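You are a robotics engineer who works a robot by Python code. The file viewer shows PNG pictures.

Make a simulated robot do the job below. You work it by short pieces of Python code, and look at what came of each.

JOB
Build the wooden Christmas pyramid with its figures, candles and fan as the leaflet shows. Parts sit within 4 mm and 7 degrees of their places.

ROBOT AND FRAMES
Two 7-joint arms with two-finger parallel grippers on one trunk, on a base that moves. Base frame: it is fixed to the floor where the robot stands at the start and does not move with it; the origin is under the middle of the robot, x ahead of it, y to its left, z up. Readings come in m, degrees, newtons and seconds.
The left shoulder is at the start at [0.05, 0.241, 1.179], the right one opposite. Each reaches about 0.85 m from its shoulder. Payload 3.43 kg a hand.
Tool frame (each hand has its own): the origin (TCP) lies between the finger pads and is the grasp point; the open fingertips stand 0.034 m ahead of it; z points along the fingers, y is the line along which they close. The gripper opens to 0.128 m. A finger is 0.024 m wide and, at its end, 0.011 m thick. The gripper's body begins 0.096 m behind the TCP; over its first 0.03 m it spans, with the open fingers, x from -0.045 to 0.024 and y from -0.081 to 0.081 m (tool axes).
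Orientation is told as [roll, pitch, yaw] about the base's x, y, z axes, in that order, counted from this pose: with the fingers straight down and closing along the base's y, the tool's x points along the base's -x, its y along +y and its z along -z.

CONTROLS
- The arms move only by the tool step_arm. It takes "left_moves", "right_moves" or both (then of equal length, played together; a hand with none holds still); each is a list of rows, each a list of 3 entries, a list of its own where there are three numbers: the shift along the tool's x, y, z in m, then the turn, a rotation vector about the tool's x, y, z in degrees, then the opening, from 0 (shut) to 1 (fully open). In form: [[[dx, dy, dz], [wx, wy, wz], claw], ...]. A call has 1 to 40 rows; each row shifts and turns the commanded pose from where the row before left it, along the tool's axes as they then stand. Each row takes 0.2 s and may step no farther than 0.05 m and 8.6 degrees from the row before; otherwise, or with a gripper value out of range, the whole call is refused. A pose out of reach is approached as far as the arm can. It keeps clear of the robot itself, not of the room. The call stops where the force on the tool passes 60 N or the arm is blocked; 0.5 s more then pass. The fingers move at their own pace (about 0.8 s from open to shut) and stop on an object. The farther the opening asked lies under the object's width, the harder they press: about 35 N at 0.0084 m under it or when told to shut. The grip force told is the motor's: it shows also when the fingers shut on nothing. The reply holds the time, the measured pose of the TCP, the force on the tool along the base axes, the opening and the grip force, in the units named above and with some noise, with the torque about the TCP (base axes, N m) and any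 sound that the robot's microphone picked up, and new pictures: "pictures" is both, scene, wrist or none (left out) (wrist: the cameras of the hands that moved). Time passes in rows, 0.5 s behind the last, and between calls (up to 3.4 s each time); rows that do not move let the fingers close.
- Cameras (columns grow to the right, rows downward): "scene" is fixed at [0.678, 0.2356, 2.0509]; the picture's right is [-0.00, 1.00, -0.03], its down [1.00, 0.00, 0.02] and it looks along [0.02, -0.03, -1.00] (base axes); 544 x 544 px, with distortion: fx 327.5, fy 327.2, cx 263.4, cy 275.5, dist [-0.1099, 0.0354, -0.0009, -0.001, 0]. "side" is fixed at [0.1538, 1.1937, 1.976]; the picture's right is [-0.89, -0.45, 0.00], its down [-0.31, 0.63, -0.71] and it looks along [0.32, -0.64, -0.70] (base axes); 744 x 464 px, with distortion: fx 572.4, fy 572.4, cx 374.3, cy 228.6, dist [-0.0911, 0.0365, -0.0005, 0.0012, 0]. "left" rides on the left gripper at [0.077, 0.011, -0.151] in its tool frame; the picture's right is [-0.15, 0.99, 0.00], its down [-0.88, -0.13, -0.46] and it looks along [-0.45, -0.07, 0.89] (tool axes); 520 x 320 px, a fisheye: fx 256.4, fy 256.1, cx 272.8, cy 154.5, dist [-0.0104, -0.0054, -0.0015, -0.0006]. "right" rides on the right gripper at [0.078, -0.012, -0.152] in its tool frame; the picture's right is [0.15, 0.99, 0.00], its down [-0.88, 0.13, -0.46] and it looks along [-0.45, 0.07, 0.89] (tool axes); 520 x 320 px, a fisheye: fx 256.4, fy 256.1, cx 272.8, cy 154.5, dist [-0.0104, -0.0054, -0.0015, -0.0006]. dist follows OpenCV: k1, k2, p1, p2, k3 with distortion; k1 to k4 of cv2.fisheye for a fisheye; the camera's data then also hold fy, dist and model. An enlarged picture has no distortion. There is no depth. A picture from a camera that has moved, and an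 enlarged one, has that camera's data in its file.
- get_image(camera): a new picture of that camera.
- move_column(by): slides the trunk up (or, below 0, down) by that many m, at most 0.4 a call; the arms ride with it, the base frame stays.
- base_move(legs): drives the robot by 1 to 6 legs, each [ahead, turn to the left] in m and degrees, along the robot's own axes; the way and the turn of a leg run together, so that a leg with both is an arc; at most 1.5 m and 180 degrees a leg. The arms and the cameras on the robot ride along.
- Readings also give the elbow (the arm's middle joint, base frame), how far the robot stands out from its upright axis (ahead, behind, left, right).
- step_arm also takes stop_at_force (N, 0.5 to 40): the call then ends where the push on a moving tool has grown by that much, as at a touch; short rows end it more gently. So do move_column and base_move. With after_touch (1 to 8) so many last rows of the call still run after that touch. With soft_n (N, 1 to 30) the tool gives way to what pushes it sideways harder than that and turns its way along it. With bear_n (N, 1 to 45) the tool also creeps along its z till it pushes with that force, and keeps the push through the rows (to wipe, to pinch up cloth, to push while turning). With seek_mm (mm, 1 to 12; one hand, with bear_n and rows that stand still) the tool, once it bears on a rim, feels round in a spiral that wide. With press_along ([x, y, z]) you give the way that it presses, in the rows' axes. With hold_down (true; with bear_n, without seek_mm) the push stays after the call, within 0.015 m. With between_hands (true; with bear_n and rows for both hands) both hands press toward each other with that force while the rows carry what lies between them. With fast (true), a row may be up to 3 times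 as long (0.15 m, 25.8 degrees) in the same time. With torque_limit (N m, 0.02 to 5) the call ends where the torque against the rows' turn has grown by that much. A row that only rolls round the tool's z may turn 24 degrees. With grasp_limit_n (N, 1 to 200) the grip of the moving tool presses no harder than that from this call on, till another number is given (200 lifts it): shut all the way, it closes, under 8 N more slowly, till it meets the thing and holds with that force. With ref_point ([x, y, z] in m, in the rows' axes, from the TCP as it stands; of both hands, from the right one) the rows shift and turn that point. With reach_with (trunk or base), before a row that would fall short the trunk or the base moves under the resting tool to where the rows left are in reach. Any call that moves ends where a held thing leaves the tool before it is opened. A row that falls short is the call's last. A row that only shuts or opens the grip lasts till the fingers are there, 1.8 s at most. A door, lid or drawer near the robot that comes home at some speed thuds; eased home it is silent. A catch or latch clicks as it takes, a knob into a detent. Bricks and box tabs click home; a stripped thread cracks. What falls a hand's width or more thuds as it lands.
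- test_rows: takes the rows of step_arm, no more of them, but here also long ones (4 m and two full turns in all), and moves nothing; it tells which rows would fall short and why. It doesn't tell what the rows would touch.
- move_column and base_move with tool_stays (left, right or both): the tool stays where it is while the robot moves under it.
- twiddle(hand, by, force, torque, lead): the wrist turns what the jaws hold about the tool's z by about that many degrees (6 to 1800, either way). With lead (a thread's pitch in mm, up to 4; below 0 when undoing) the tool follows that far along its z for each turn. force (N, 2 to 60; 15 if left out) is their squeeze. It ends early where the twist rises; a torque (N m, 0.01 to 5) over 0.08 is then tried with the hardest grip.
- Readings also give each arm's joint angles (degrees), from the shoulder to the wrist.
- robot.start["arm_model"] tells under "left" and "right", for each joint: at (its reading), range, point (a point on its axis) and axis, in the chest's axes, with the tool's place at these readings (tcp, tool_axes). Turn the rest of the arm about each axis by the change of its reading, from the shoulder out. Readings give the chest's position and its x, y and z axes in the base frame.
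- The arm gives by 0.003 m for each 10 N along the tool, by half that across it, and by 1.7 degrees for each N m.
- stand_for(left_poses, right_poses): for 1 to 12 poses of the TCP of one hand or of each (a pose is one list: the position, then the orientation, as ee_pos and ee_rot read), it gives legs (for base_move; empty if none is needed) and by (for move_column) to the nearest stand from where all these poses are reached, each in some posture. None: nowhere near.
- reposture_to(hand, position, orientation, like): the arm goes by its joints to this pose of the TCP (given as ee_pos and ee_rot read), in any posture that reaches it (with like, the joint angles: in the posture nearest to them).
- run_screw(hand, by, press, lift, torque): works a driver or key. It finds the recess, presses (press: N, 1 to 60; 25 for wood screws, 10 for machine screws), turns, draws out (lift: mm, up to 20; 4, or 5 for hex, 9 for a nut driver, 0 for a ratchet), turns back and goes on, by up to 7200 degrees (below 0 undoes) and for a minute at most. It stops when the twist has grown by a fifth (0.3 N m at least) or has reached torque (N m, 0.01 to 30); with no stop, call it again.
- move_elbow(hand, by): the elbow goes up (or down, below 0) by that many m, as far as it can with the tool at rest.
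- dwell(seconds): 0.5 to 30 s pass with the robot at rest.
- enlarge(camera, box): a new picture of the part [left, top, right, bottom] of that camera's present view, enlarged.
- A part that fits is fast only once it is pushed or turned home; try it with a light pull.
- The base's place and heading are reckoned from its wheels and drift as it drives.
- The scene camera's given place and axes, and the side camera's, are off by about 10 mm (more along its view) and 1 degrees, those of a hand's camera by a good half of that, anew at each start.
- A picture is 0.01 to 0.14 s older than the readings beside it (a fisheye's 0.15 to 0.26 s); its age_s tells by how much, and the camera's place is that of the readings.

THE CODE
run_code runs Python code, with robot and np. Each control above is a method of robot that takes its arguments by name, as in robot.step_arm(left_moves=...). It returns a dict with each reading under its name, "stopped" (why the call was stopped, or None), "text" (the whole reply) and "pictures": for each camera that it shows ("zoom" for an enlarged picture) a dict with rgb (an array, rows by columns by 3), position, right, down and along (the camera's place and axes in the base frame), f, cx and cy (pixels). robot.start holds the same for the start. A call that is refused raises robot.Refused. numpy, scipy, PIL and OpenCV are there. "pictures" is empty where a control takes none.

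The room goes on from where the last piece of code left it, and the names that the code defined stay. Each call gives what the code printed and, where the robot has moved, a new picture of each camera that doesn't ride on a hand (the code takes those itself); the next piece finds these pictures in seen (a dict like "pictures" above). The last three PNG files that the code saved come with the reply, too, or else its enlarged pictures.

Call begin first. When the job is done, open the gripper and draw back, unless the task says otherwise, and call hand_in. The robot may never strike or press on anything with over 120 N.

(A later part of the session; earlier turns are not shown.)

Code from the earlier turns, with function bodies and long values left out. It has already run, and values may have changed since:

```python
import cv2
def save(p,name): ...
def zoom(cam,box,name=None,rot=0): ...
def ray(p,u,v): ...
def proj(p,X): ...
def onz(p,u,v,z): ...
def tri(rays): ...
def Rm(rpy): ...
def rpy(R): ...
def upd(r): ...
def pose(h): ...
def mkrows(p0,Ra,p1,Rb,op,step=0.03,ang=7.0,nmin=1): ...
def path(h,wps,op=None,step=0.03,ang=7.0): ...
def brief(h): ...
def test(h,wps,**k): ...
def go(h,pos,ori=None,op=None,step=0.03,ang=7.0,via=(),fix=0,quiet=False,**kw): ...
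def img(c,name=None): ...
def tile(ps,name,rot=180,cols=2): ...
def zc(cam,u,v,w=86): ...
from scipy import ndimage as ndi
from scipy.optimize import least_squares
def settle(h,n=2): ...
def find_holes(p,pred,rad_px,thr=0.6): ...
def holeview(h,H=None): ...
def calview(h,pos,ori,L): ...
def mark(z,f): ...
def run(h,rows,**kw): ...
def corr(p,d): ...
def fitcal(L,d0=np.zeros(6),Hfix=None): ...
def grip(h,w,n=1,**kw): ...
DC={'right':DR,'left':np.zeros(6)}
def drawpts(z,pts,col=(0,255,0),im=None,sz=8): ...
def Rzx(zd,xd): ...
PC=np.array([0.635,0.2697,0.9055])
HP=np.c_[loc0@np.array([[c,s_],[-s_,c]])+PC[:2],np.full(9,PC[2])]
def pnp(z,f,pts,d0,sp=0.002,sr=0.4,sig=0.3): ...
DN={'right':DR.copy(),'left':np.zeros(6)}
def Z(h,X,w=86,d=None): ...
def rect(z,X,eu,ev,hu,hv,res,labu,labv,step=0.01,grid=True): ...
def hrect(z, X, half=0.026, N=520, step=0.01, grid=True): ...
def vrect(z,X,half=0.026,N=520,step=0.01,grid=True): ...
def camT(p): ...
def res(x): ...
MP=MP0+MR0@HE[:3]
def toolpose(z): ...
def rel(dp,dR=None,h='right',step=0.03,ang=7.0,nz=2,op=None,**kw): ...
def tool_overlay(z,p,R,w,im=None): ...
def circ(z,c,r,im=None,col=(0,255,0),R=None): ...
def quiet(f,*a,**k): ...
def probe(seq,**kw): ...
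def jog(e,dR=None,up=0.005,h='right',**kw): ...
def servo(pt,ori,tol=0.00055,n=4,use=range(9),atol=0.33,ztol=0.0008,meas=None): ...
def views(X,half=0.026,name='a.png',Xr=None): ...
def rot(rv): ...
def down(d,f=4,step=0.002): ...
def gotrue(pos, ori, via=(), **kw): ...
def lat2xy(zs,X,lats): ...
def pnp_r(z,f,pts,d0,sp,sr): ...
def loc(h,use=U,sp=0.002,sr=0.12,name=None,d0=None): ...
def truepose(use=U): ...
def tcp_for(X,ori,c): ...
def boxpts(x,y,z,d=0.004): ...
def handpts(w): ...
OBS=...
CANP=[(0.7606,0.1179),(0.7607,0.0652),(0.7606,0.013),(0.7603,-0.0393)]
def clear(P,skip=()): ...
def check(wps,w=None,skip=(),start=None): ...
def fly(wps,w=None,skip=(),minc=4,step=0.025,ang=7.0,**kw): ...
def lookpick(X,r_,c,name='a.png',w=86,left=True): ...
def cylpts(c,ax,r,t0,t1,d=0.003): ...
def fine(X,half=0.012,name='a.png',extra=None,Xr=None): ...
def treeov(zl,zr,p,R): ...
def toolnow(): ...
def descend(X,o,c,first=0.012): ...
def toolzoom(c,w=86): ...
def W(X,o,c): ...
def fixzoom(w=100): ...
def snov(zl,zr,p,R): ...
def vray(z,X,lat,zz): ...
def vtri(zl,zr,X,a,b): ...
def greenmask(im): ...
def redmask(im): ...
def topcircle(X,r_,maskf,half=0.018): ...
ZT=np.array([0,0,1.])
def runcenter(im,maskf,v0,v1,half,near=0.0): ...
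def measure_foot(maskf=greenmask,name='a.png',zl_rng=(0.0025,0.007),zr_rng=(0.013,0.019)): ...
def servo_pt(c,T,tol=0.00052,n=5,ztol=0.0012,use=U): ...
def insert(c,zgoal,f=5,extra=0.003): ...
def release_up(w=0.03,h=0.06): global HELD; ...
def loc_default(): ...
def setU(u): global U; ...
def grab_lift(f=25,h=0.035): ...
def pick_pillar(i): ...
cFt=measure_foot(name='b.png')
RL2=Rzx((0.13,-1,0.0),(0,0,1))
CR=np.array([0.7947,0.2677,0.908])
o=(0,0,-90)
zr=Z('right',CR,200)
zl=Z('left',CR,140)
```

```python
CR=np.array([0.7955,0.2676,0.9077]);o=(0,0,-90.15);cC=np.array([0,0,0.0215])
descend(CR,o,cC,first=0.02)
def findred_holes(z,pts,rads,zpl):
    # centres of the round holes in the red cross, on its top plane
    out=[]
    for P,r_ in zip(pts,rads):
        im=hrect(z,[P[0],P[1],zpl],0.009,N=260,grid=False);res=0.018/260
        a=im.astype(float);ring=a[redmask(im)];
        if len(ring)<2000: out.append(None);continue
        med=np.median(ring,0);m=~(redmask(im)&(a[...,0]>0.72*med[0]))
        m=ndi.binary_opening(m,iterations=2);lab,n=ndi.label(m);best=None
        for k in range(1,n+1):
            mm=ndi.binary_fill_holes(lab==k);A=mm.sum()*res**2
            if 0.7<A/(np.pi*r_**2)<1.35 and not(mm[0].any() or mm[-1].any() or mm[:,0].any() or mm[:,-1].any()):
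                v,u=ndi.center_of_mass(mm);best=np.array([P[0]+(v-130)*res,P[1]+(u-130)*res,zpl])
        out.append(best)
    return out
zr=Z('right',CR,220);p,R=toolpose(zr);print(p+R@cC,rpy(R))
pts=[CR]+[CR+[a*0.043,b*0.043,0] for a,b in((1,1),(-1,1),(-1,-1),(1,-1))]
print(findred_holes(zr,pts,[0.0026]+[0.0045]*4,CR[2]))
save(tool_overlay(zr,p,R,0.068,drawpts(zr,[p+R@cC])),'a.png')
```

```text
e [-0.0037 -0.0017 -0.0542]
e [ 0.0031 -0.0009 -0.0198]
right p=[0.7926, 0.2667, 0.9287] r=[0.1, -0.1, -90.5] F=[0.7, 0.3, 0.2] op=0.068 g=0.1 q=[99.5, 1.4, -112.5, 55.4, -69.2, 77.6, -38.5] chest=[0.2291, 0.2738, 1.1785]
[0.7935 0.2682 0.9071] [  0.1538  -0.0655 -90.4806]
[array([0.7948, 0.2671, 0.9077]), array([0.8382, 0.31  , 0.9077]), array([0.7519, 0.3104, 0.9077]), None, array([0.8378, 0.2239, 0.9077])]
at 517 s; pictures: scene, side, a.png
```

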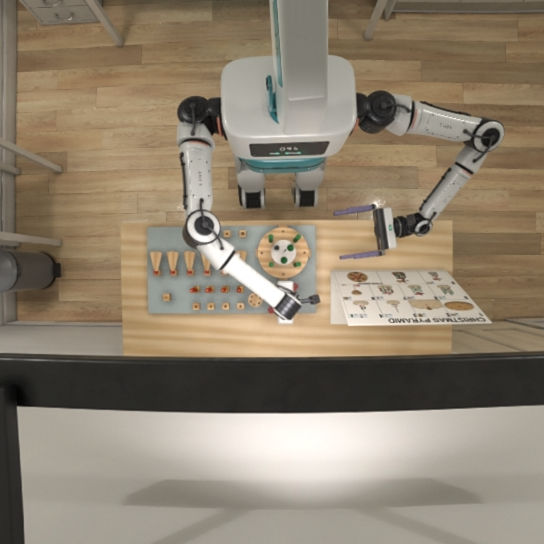

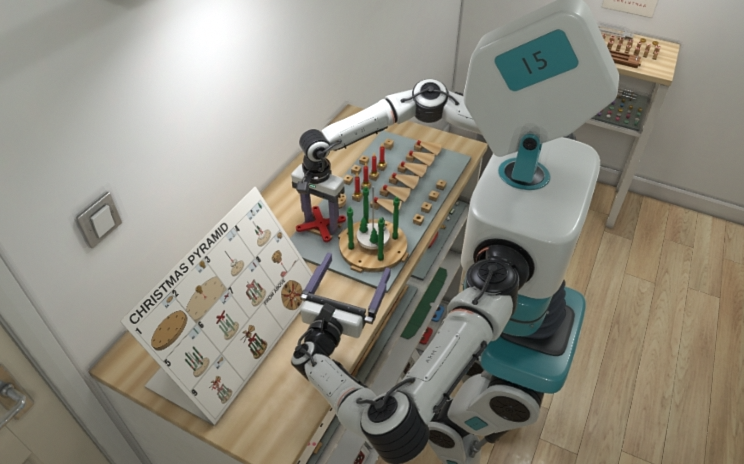

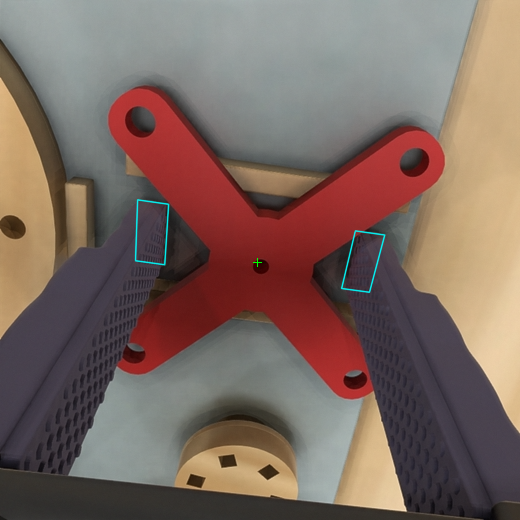

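```python
rel([0.0013,-0.001,0],nz=2)
grip('right',0.0,1,grasp_limit_n=20);settle('right',3);print(brief('right'))
uvfix=proj(corr(img('right'),DN['right']),toolnow()[0]+toolnow()[1]@cC)[0]
z0=fixzoom(220)
r=rel([0,0,0.006],step=0.002,nz=0,stop_at_force=6);upd(robot.dwell(seconds=4));print(brief('right'))
z1=fixzoom(220);tile([z0,z1],'a.png',rot=0)
zr=corr(z1,DN['right']);p,R=toolpose(zr);C=p+R@cC
hs=findred_holes(zr,[C]+[C+[a*0.043,b*0.043,0] for a,b in((1,1),(-1,1),(-1,-1),(1,-1))],[0.0026]+[0.0045]*4,C[2])
print([None if h is None else (R.T@(h-p)*1000).round(2) for h in hs])
```

```text
right p=[0.7936, 0.265, 0.9289] r=[0.0, -0.1, -90.6] F=[0.1, 0.8, -0.5] op=0.0511 g=21.1 q=[99.3, 1.4, -112.6, 54.9, -69.2, 77.7, -38.9] chest=[0.2291, 0.2738, 1.1785]
right p=[0.7932, 0.2672, 0.9337] r=[0.0, -0.1, -90.6] F=[-0.6, 0.9, -0.7] op=0.0511 g=21.0 q=[99.8, 1.3, -112.2, 54.8, -69.0, 78.3, -38.9] chest=[0.2291, 0.2738, 1.1785]
[array([-0.99,  0.35, 21.5 ]), array([42.57, 43.89, 21.47]), array([ 42.52, -43.18,  21.37]), None, None]
at 524 s; pictures: scene, side, a.png
```

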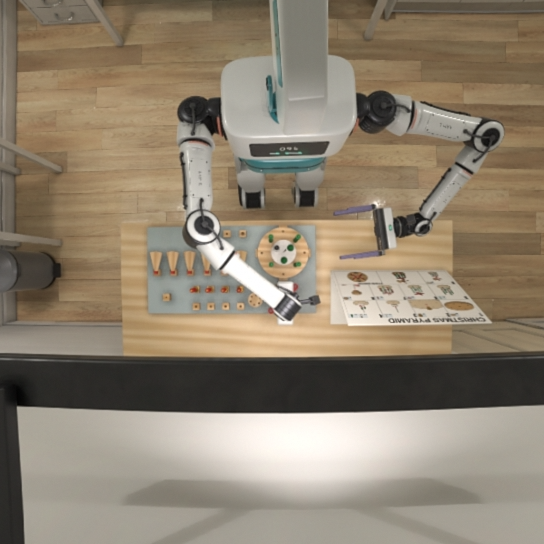

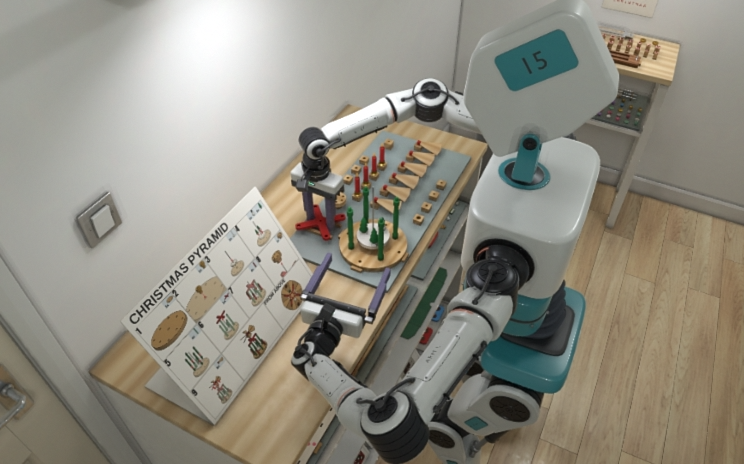

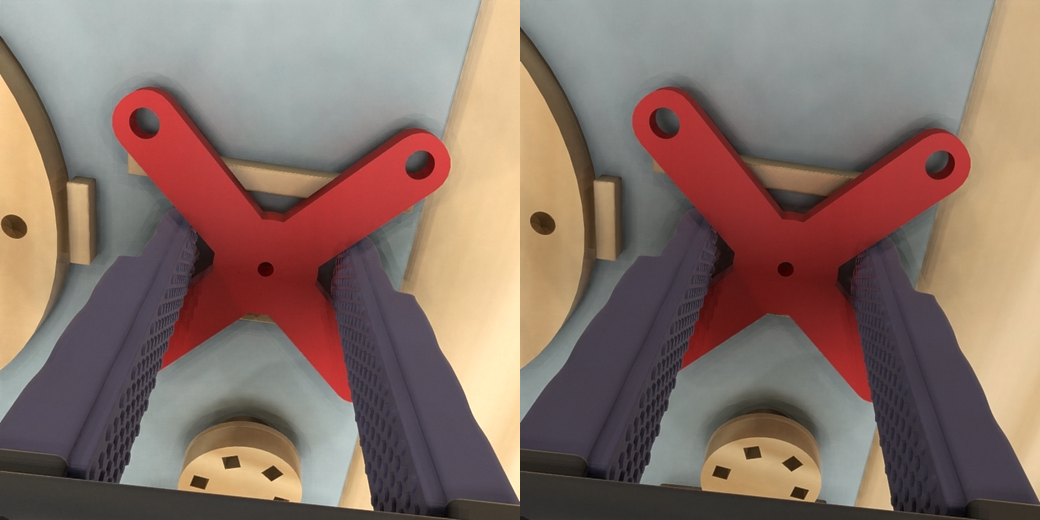

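```python
ht=np.array([R.T@(h-p) for h in hs[:3]]);sc=0.086/np.linalg.norm(ht[1]-ht[2]);ht=MP+(ht-MP)*sc;print(ht*1000,MP)
cX=ht[0].copy()
del OBS['cross'];OBS['rails']=(0.795,0.267,0.055,0.8,0.9)
HELD=np.vstack([cylpts(np.array([0,0,0.0235]),[1,s_,0],0.006,-0.07,0.07,0.004)+[0,0,0] for s_ in(1,-1)])
HELD=np.vstack([cylpts(np.array([0,0,0.0235]),np.array([1,s_,0])/2**.5,0.008,-0.07,0.07,0.004) for s_ in(1,-1)])
rel([0,0,0.03],step=0.01,nz=0)
TIP=np.array([0.6348,0.2712,1.0985])
fly([((0.795,0.267,1.10),(0,0,-90)),((0.77,0.267,1.155),(0,0,-45)),((0.70,0.27,1.155),(0,0,-0.15)),W(TIP+[0,0,0.03],(0,0,-0.15),cX)],step=0.015,ang=5)
loc('right',name='b.png');loc('left');p,R=toolnow();print(p+R@cX,rpy(R))
zl=Z('left',[PC[0],PC[1],1.10],120);zr=Z('right',[PC[0],PC[1],1.10],200)
tile([vrect(zl,[PC[0],PC[1],1.10],0.065,step=0.005),drawpts(zr,[TIP,p+R@cX])],'a.png')
```

```text
[[ -0.0589   0.2648  19.492 ]
 [ 42.9752  43.2704  19.4568]
 [ 42.9285 -42.7295  19.3607]] [ 0.0757 -0.0065 -0.1432]
clear [(np.float64(28.4), 'P8'), (np.float64(55.4), 'P2'), (np.float64(42.0), 'shaft'), (np.float64(17.6), 'shaft')]
right p=[0.635, 0.2707, 1.1475] r=[0.1, 0.2, -0.2] F=[-0.2, 0.1, -0.8] op=0.051 g=19.9 q=[120.5, 13.2, -90.8, 86.5, -60.3, 97.7, -103.4] chest=[0.2291, 0.2738, 1.1781]
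loc right: n=1 rms=0.01px d=[0.2 0.9 0.5] [-0.02  0.    0.  ]
loc left: n=3 rms=0.03px d=[-0.1  0.2 -0. ] [0.02 0.01 0.  ]
[0.636  0.2712 1.129 ] [ 0.068   0.2073 -0.3189]
at 533 s; pictures: scene, side, b.png, a.png
```

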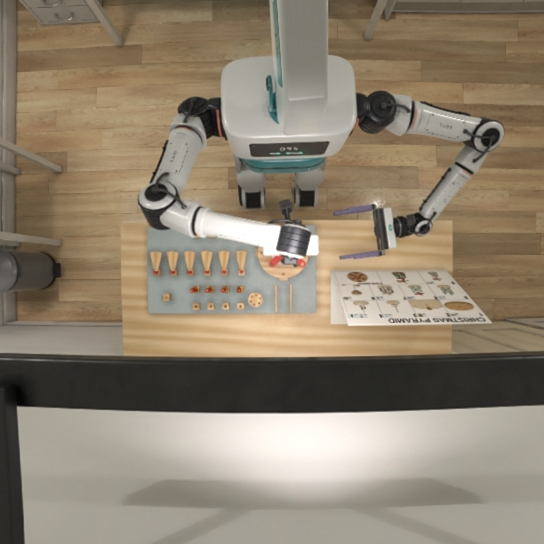

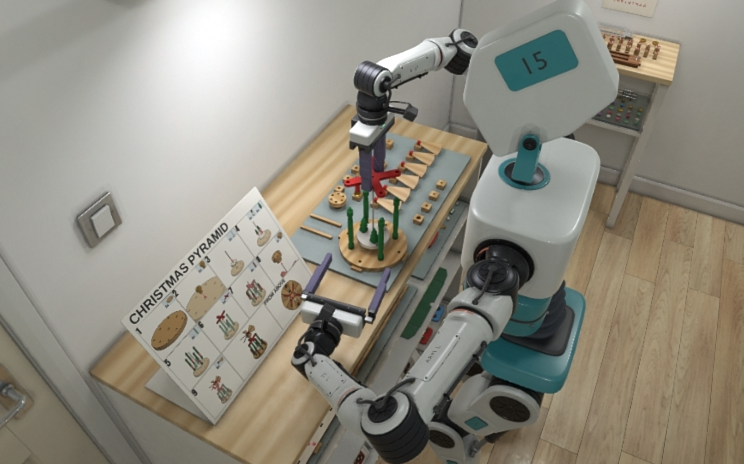

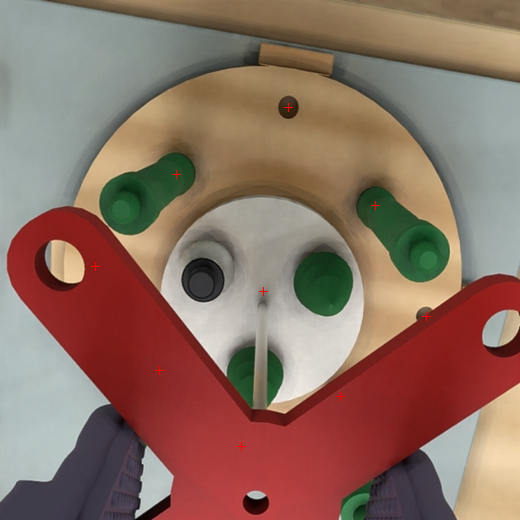

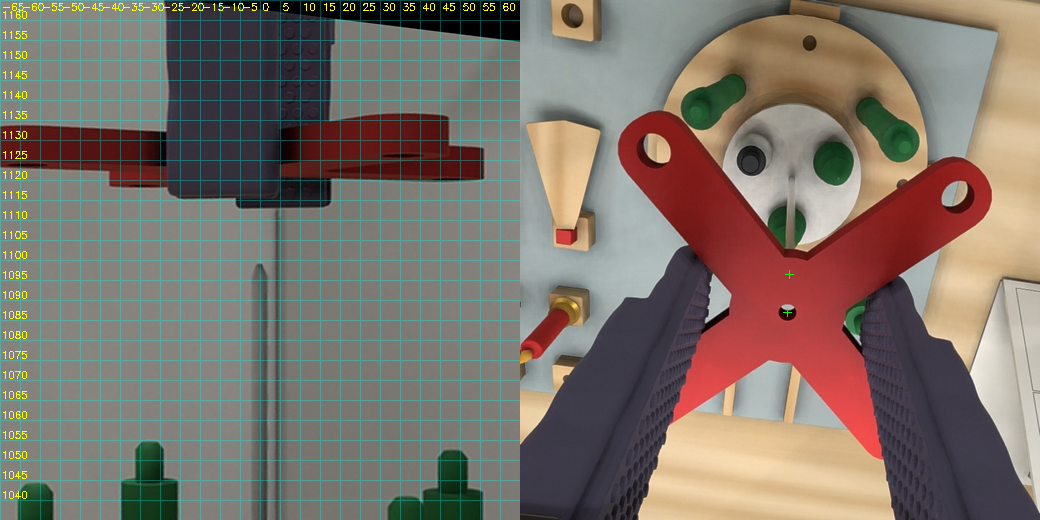

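```python
servo_pt(cX,TIP+[0,0,0.011])
p,R=toolnow()
zl=Z('left',[PC[0],PC[1],1.10],86);zr=Z('right',p+R@cX,86)
PT=np.array([[0.592,0.2267,1.0483],[0.5923,0.3123,1.0483]])
zr2=Z('right',[0.592,0.27,1.06],170)
im=drawpts(zr2,PT,(255,255,0))
for P in PT: circ(zr2,P-[0,0,0.011],0.008,im,(255,255,0))
tile([tool_overlay(zl,p,R,0.051,drawpts(zl,[TIP,p+R@cX])),drawpts(zr,[TIP,p+R@cX]),im],'a.png',cols=3)
```

```text
err mm [ -1.22  -0.02 -19.46] rpy [ 0.07  0.21 -0.32] 1 0.01
  err mm [-0.05 -1.8   1.09] rpy [-0.03  0.22 -0.27] 1 0.0
  err mm [-0.05  0.38  0.81] rpy [ 0.05  0.25 -0.38] 1 0.0
at 536 s; pictures: scene, side, a.png
```

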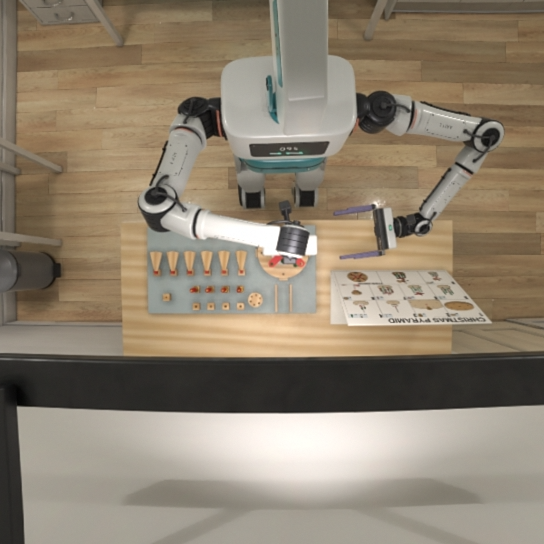

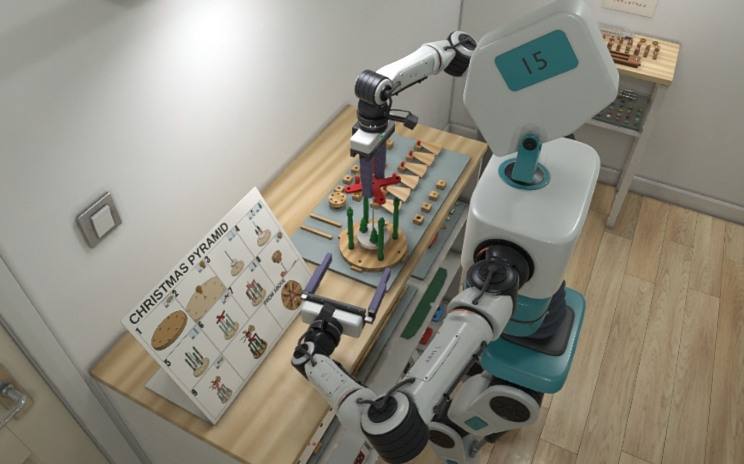

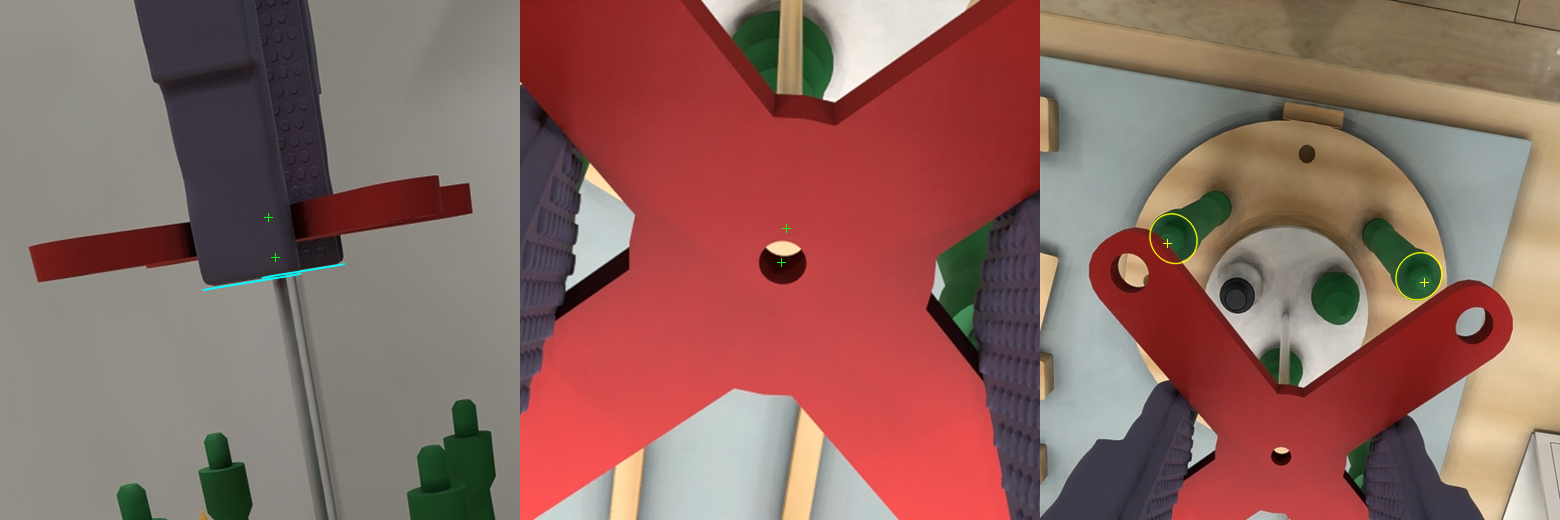

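```python
r=down(0.016,f=3,step=0.0015)
p,R=quiet(truepose);print(p+R@cX)
zr=Z('right',p+R@cX,86);save(zr,'a.png')
```

```text
right p=[0.6338, 0.2695, 1.1146] r=[0.1, 0.2, -0.2] F=[0.1, 0.8, -0.5] op=0.051 g=20.6 q=[118.4, 14.3, -93.4, 90.8, -62.2, 93.4, -102.0] chest=[0.2287, 0.2729, 1.1786] [0.02, 0.01, -0.02]
[0.6346 0.2706 1.0942]
at 539 s; pictures: scene, side, a.png
```

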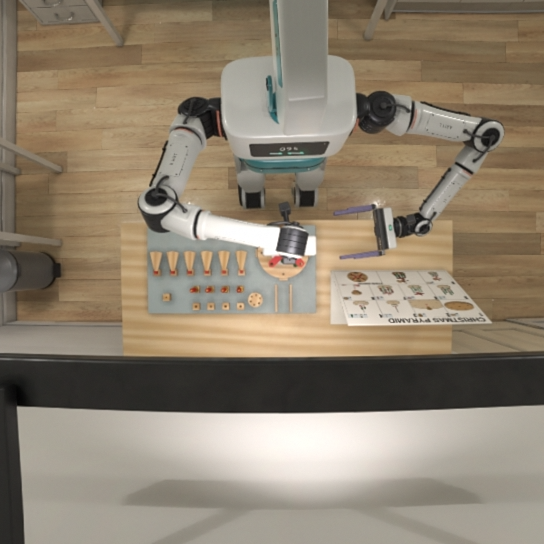

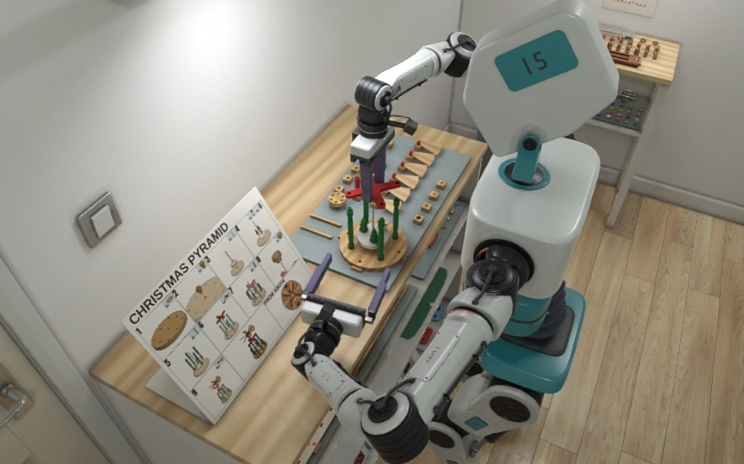

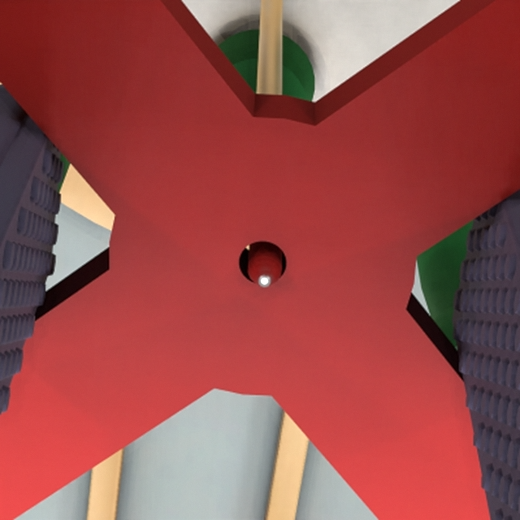

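```python
rel([0.0003,-0.0012,0],nz=1)
r=down(0.033,f=3,step=0.004)
servo_pt(cX,[0.6349,0.2694,1.0590])
p,R=toolnow();quiet(loc,'left')
ims=[]
for P in PT:
    z=Z('right',P);ims.append(hrect(z,[P[0],P[1],(p+R@cX)[2]],0.013,step=0.002))
zl=Z('left',[PC[0],PC[1],1.05],120);ims.append(vrect(zl,[PC[0],PC[1],1.05],0.075,step=0.005))
print([(p+R@h).round(4) for h in ht]);tile(ims,'a.png',cols=3)
```

```text
right p=[0.6339, 0.2677, 1.0798] r=[0.1, 0.1, -0.2] F=[-0.1, 0.2, -0.6] op=0.051 g=20.5 q=[115.4, 15.0, -95.1, 94.1, -65.2, 90.0, -100.6] chest=[0.2287, 0.2729, 1.1786] [0.03, 0.01, 0.0]
  err mm [-0.49 -0.17 -1.74] rpy [ 0.13  0.29 -0.26] 1 0.01
  err mm [-0.29 -0.12  0.36] rpy [ 0.16  0.25 -0.32] 1 0.01
[array([0.6352, 0.2695, 1.0586]), array([0.5924, 0.3128, 1.059 ]), array([0.592 , 0.2268, 1.0588])]
at 543 s; pictures: scene, side, a.png
```

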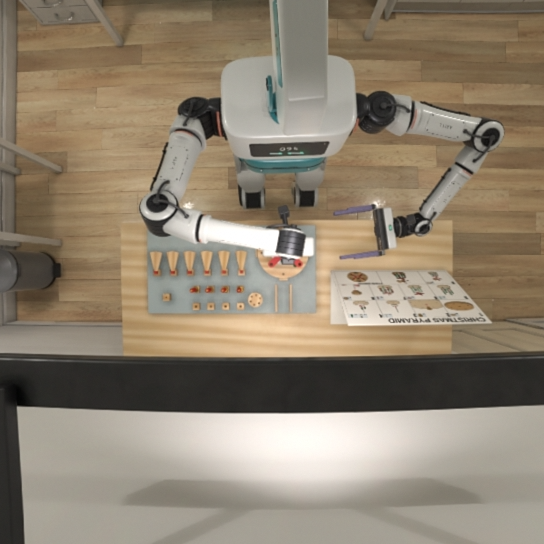

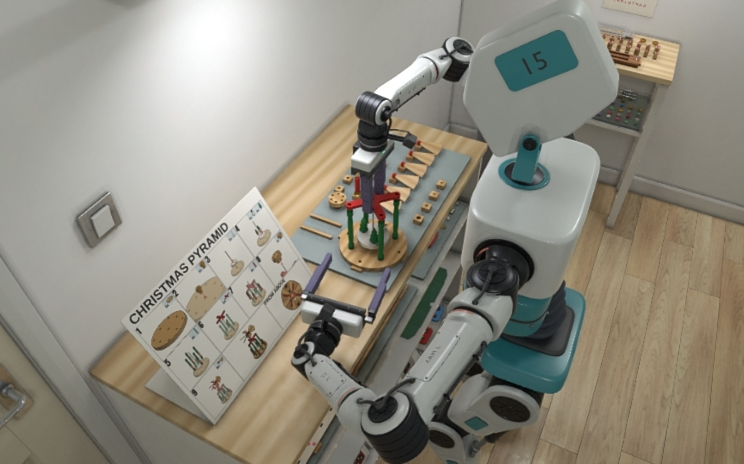

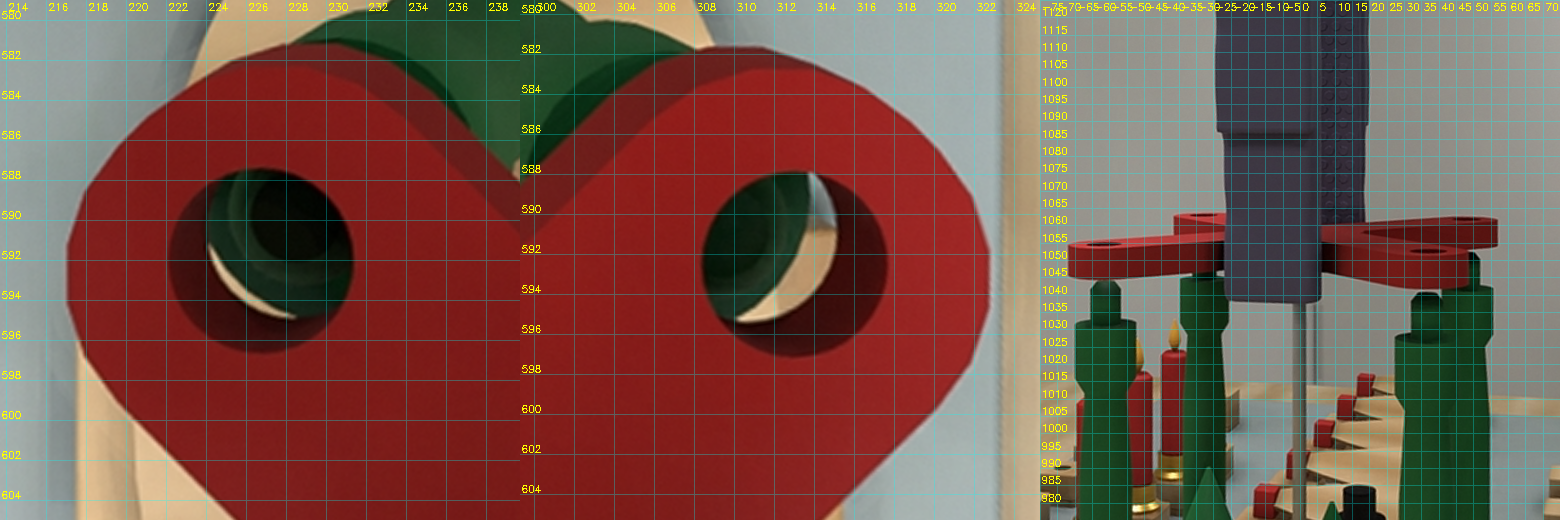

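```python
g=insert(cX,1.0373+0.008,f=5)
zl=Z('left',[PC[0],PC[1],1.05],120);zr=Z('right',[PC[0]-0.02,PC[1],1.045],220)
tile([vrect(zl,[PC[0],PC[1],1.05],0.075,step=0.005),zr['rgb']],'a.png')
```

```text
>> stopped in row 11 (right hand): the force on the tool changed by as much as was asked; the commanded pose now lies on the row's line, as far along as the tool got
STOPPED stopped in row 11 (right hand): the force on the tool changed by as much as was asked; the commanded pose now lies on the row's line, as far along as the tool got
right p=[0.6337, 0.2691, 1.0636] r=[-0.1, -0.2, -0.3] F=[0.1, 0.3, -0.5] op=0.051 g=20.0 q=[114.1, 15.2, -96.0, 95.7, -67.0, 88.4, -99.6] chest=[0.2287, 0.2729, 1.1786] [-0.04, 0.02, 0.02]
tip at [0.6351 0.2696 1.0459] left to go mm 0.6
at 547 s; pictures: scene, side, a.png
```

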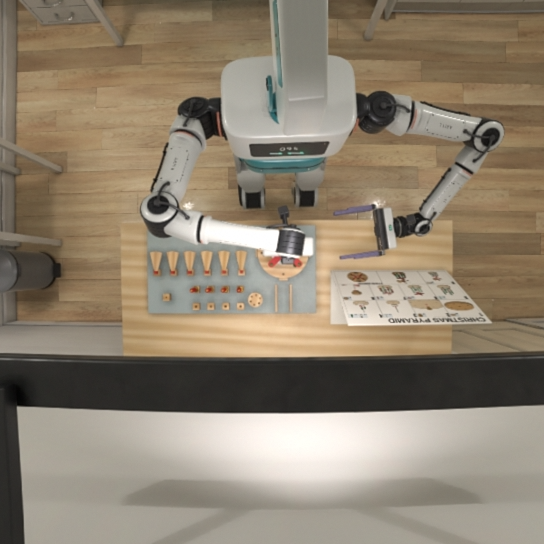

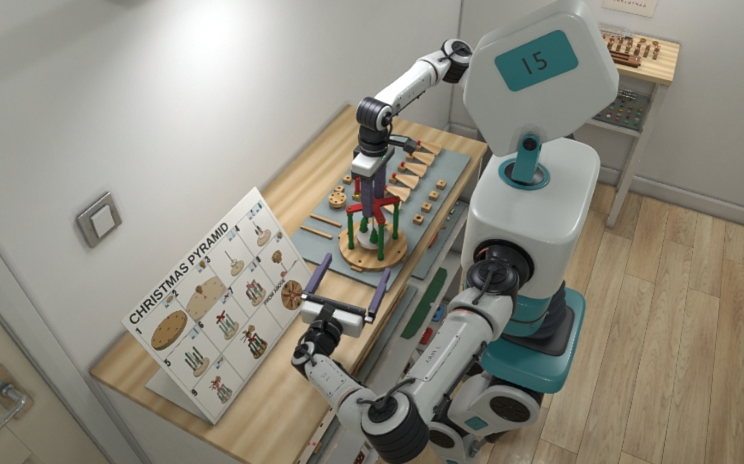

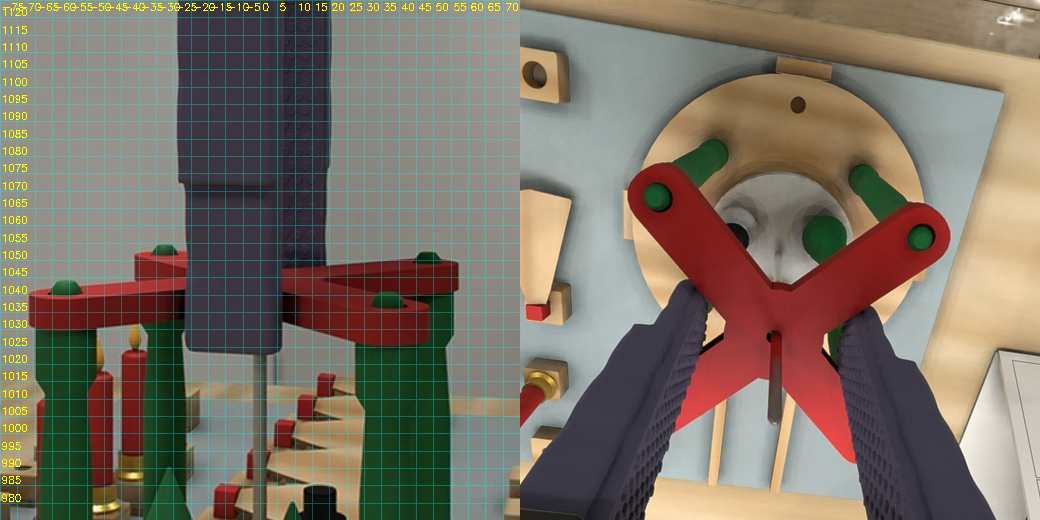

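```python
release_up(0.066,0.085)
for k in range(-6,7):
    for s_ in(1,-1): OBS[f'x{k}{s_}']=(PC[0]+k*0.043/6,PC[1]+s_*k*0.043/6,0.0105,1.037,1.0485)
OBS['shaft']=(PC[0],PC[1],0.003,1.0,1.099)
cK=np.array([0,0,0.0055])  # candle's shoulder (z 0.969) in the tool
fly([((0.70,0.17,1.14),(0,0,0)),W([CANP[0][0],CANP[0][1],0.969+0.062],(0,0,0),cK)],w=0.028)
loc('right');loc('left')
X=np.array([CANP[0][0],CANP[0][1],0.969])
zr=Z('right',X);zl=Z('left',X-[0,0,0.025])
tile([hrect(zr,X,0.018,step=0.002),vrect(zl,X-[0,0,0.025],0.045,step=0.005)],'a.png')
print(test('right',[((0.70,0.16,1.03),(0,0,-90)),((0.66,0.16,1.03),(0,0,-180)),((0.635,0.17,1.01),(0,0,-270)),((0.635,0.195,0.975),(0,0,-270))],step=1,ang=60))
```

```text
clear [(np.float64(13.9), 'shaft'), (np.float64(16.0), 'c1')]
right p=[0.7608, 0.118, 1.0373] r=[0.3, -0.2, 0.2] F=[-0.1, -0.3, -0.3] op=0.028 g=0.0 q=[107.0, 30.4, -99.0, 80.3, -75.5, 91.9, -129.9] chest=[0.2292, 0.2722, 1.1772]
loc right: n=2 rms=0.10px d=[-1.   1.7  0.2] [-0.05  0.04 -0.05]
loc left: n=3 rms=0.03px d=[-0.   0.2 -0.1] [ 0.02  0.   -0.  ]
every row is in reach
at 553 s; pictures: scene, side, a.png
```

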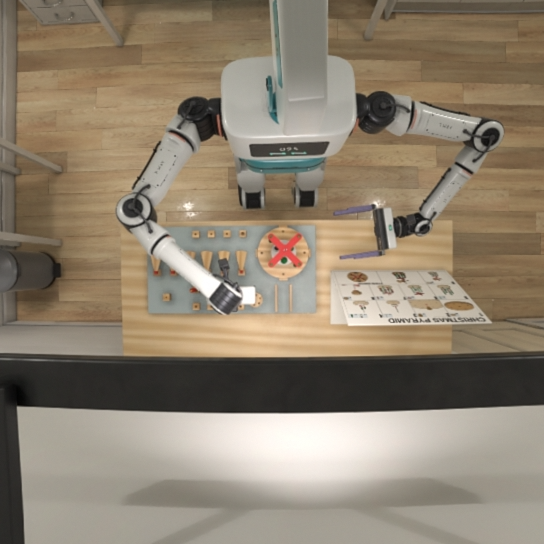

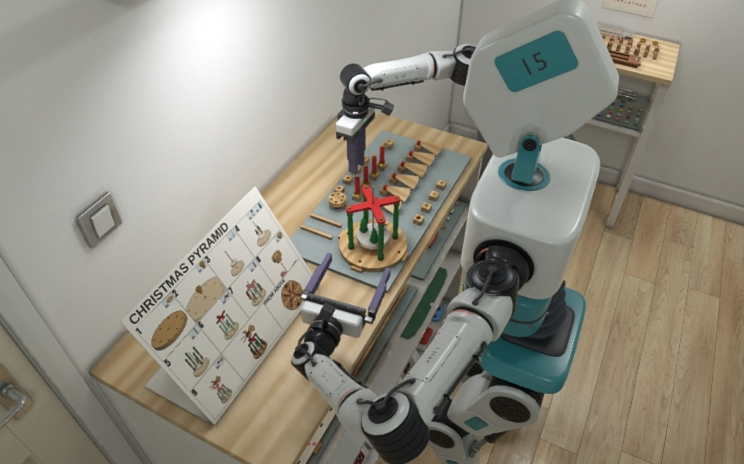

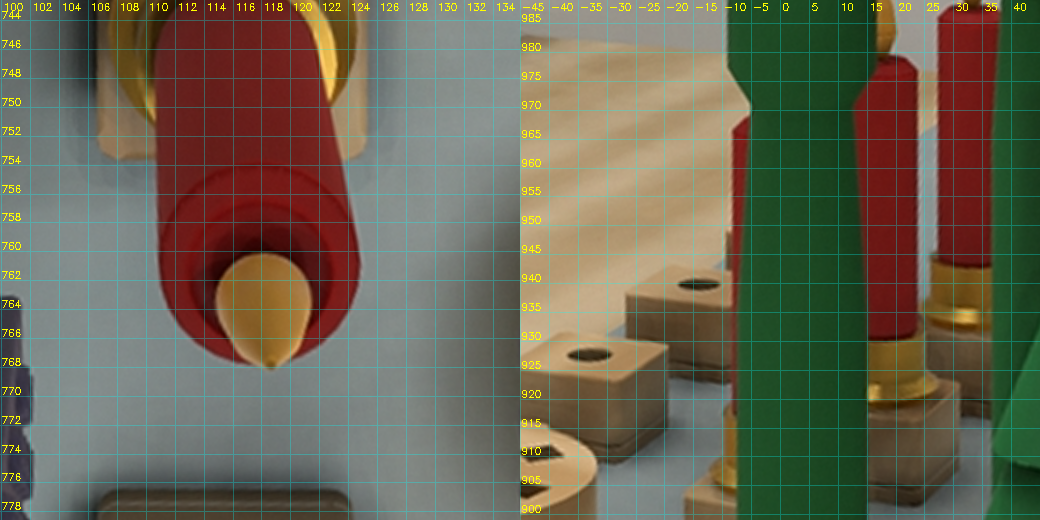

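```python
def pick_candle(i):
    o=(0,0,0);X=np.array([CANP[i][0],CANP[i][1],0.969]);half=0.018;res=2*half/520
    def meas():
        zr=Z('right',X);im=hrect(zr,X,half,grid=False);m=ndi.binary_opening(redmask(im),iterations=2)
        lab,n=ndi.label(m);m=lab==1+np.argmax(ndi.sum(m,lab,range(1,n+1)))
        c=max(cv2.findContours(m.astype(np.uint8),cv2.RETR_EXTERNAL,cv2.CHAIN_APPROX_NONE)[0],key=len)[:,0].astype(float)
        hull=cv2.convexHull(c.astype(np.float32));c=np.array([q for q in c if abs(cv2.pointPolygonTest(hull,tuple(map(float,q)),True))<1.5])
        vmax=c[:,1].max();c=c[c[:,1]>vmax-0.006/res]
        s=least_squares(lambda q:np.hypot(c[:,0]-q[0],c[:,1]-q[1])-0.007/res,[c[:,0].mean(),vmax-0.007/res],loss='soft_l1')
        P=np.array([X[0]+(s.x[1]-260)*res+0.0006,X[1]+(s.x[0]-260)*res,X[2]]);cv2.circle(im,(int(s.x[0]),int(s.x[1])),int(0.007/res),(255,255,0),1)
        p,R=toolpose(zr);e=tcp_for(P,o,cK)-p;q=np.abs(s.fun).mean()*res*1000;print('top',P,round(q,2),'e',e,rpy(R));assert q<0.4 and np.hypot(*e[:2])<0.007
        return e,R,im
    e,R,im0=meas()
    rel([e[0],e[1],0],Rm(o)@R.T,nz=1)
    r=rel([0,0,e[2]],step=0.01,nz=0,stop_at_force=4);assert not r['stopped'];settle('right',3)
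    for k in range(3):
        e,R,im1=meas()
        if abs(e[1])<0.0007 and abs(e[0])<0.0015: break
        rel([e[0],e[1],0],nz=3)
    tile([im0,im1],'a.png');grab_lift(20,0.03)
    del OBS[f'c{i}']
pick_candle(0)
cF=np.array([0,0,0.080])
HELD=np.vstack([cylpts(np.zeros(3),ZT,0.007,-0.01,0.058),cylpts(np.zeros(3),ZT,0.011,0.058,0.069),cylpts(np.zeros(3),ZT,0.004,0.069,0.08)])
fly([W([0.755,0.18,0.945],(0,0,0),cF),W([0.752,0.24,0.935],(0,0,0),cF)],step=0.015)
cFt=measure_foot(redmask,'b.png',(0.0235,0.0275),(0.0235,0.0275))
```

```text
top [0.7612 0.1178 0.969 ] 0.05 e [-0.0016  0.0009 -0.0616] [ 0.2412 -0.3819  0.2524]
top [0.7621 0.1185 0.969 ] 0.06 e [ 0.0006  0.0005 -0.0014] [ 0.0391  0.2171 -0.1146]
right p=[0.7583, 0.118, 0.9747] r=[0.0, 0.3, -0.2] F=[-0.3, -0.1, 0.5] op=0.0126 g=20.5 q=[101.9, 30.9, -102.2, 82.8, -79.0, 85.5, -128.2] chest=[0.229, 0.2727, 1.1797]
right p=[0.7583, 0.1189, 0.9928] r=[0.0, 0.3, -0.2] F=[0.2, -0.8, -1.0] op=0.0126 g=20.3 q=[103.3, 30.6, -101.2, 82.2, -78.0, 87.4, -128.5] chest=[0.229, 0.2728, 1.1797]
clear [(np.float64(27.8), 'hub'), (np.float64(28.8), 'hub')]
right p=[0.7518, 0.2383, 1.0159] r=[-0.2, -0.2, -0.1] F=[0.2, 0.7, -0.1] op=0.0126 g=20.4 q=[103.9, 12.8, -98.5, 72.5, -75.8, 89.0, -120.1] chest=[0.2295, 0.2726, 1.1805]
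loc right: n=1 rms=0.01px d=[-0.1  1.6  0.5] [-0.03 -0.    0.  ]
lat -0.7692307692307693 13.76923076923077 -0.8461538461538461 13.461538461538462 d [0.4074 0.8799]
foot in tool [-0.4046  0.8812 80.0012]
at 566 s; pictures: scene, side, a.png, b.png
```

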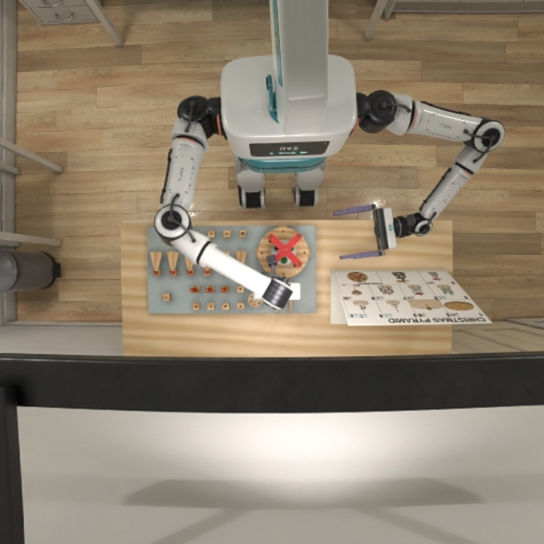

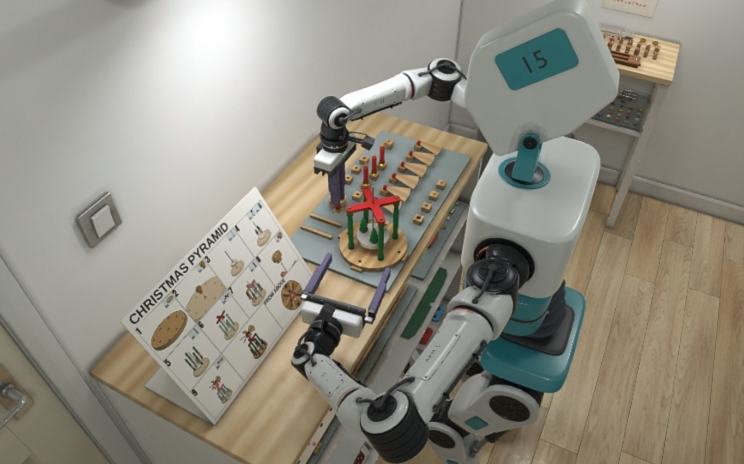

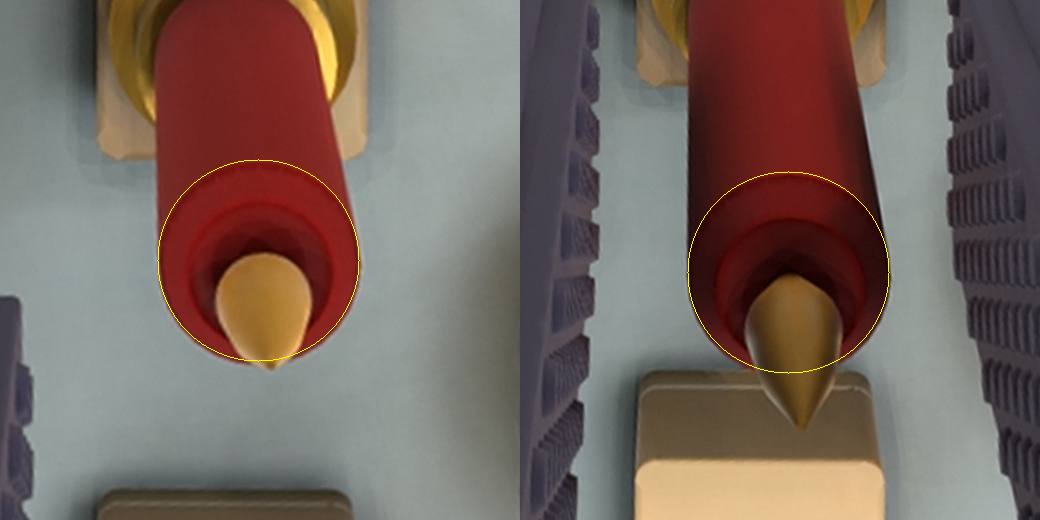

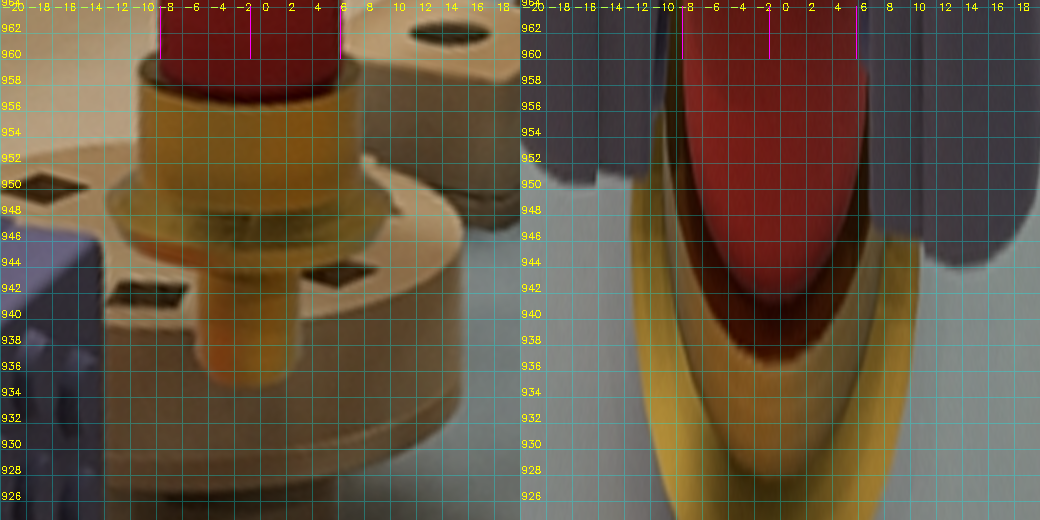

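```python
def goldmask(im):
    a=im.astype(float);return (a[...,0]>a[...,2]*1.9+8)
def foot_tool(zt=0.067,r_=0.0111,name='a.png'):
    p,R=toolnow();X=p+R@[0,0,zt];z=Z('right',X);p,R=toolpose(z);X=p+R@[0,0,zt];half=0.016;res=2*half/520
    im=rect(z,X,R[:,1],-R[:,0],half,half,res,(0,1),(0,1),0.002,False)
    return im,rect(z,X,R[:,1],-R[:,0],half,half,res,(0,1),(0,1),0.002,True)
im,img_=foot_tool()
cv2.circle(img_,(260+int(0.35/0.0615),260+int(0.8/0.0615)),int(11.1/0.0615),(0,255,0),1)
tile([im,img_],'a.png')
```

```text
at 566 s; pictures: a.png
```

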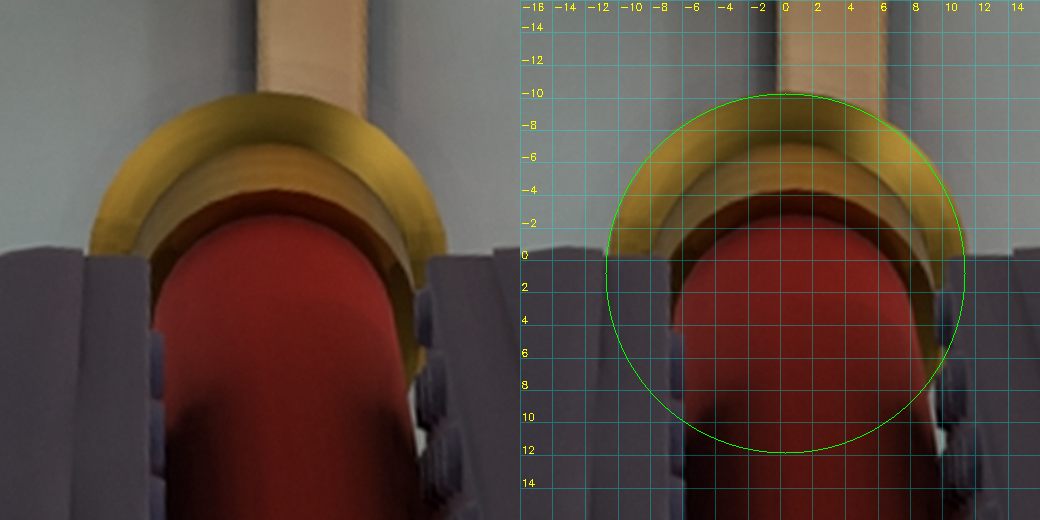

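```python
cFt=np.array([-0.0007,0.0005,0.0805]);o=(0,0,-270)
fly([W([0.74,0.18,0.96],(0,0,-45),cFt),W([0.69,0.15,0.96],(0,0,-160),cFt),W([0.64,0.16,0.96],o,cFt),W(HP[7]+[0,0,0.03],o,cFt)],step=0.015,ang=6)
loc('right',name='b.png');p,R=toolnow();print((HP[7]-p-R@cFt)*1000,rpy(R))
```

```text
clear [(np.float64(35.9), 'rails'), (np.float64(33.9), 'x6-1'), (np.float64(34.1), 'x6-1'), (np.float64(16.2), 'x6-1')]
right p=[0.6355, 0.1934, 1.0168] r=[0.1, -0.2, 90.3] F=[0.4, -0.2, -0.4] op=0.0126 g=20.0 q=[135.0, 18.5, -129.6, 107.5, -50.7, 62.1, 154.3] chest=[0.229, 0.273, 1.1784]
loc right: n=2 rms=0.02px d=[-0.8  0.3  0.6] [-0.01 -0.   -0.02]
[ -0.7128  -0.7626 -28.9647] [ 0.1208 -0.2067 90.2319]
at 578 s; pictures: scene, side, b.png
```

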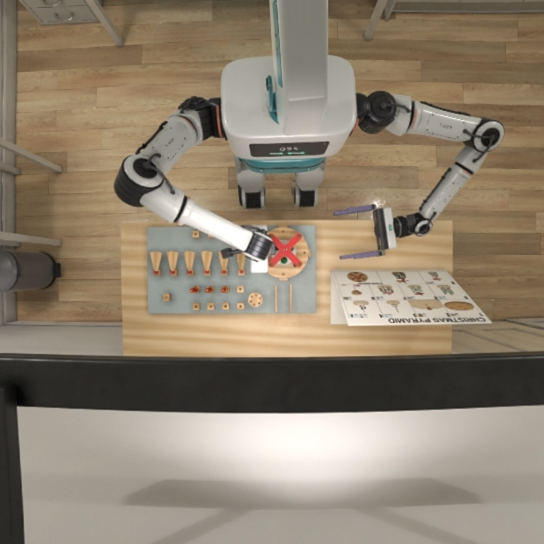

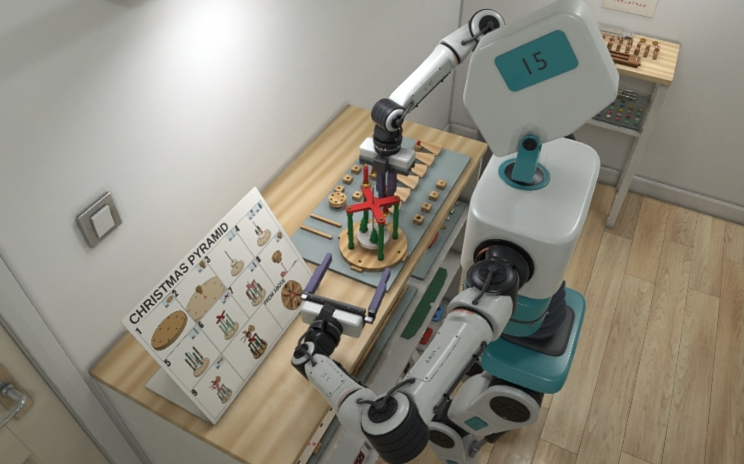

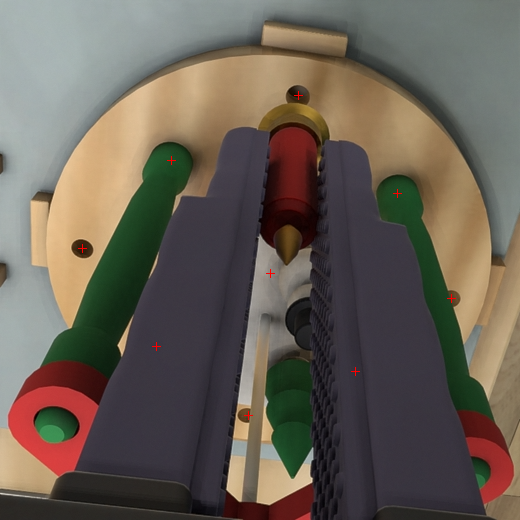

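```python
servo_pt(cFt,HP[7]+[0,0,0.032],ztol=0.002)
rel([0,0,-0.028],step=0.006,nz=3)
loc('right');p,R=toolnow();print((HP[7]-p-R@cFt)*1000,rpy(R))
zr=Z('right',HP[7]+[0.02,0,0],200);im=circ(zr,PC,0.09,col=(0,255,255));im=drawpts(zr,HP,(255,0,0),im)
save(im,'a.png')
```

```text
err mm [-0.71 -0.76  3.02] rpy [ 0.12 -0.21 90.23] 2 0.02
  err mm [-1.09 -0.28 -0.68] rpy [ 0.17 -0.25 90.31] 2 0.09
  err mm [ 0.16 -0.12 -0.7 ] rpy [ 0.14 -0.31 90.33] 2 0.04
loc right: n=1 rms=0.00px d=[0.4 0.1 0.1] [-0.    0.01 -0.  ]
[ 0.4993 -1.0984 -3.9342] [ 0.1693 -0.2844 90.1532]
at 581 s; pictures: scene, side, a.png
```

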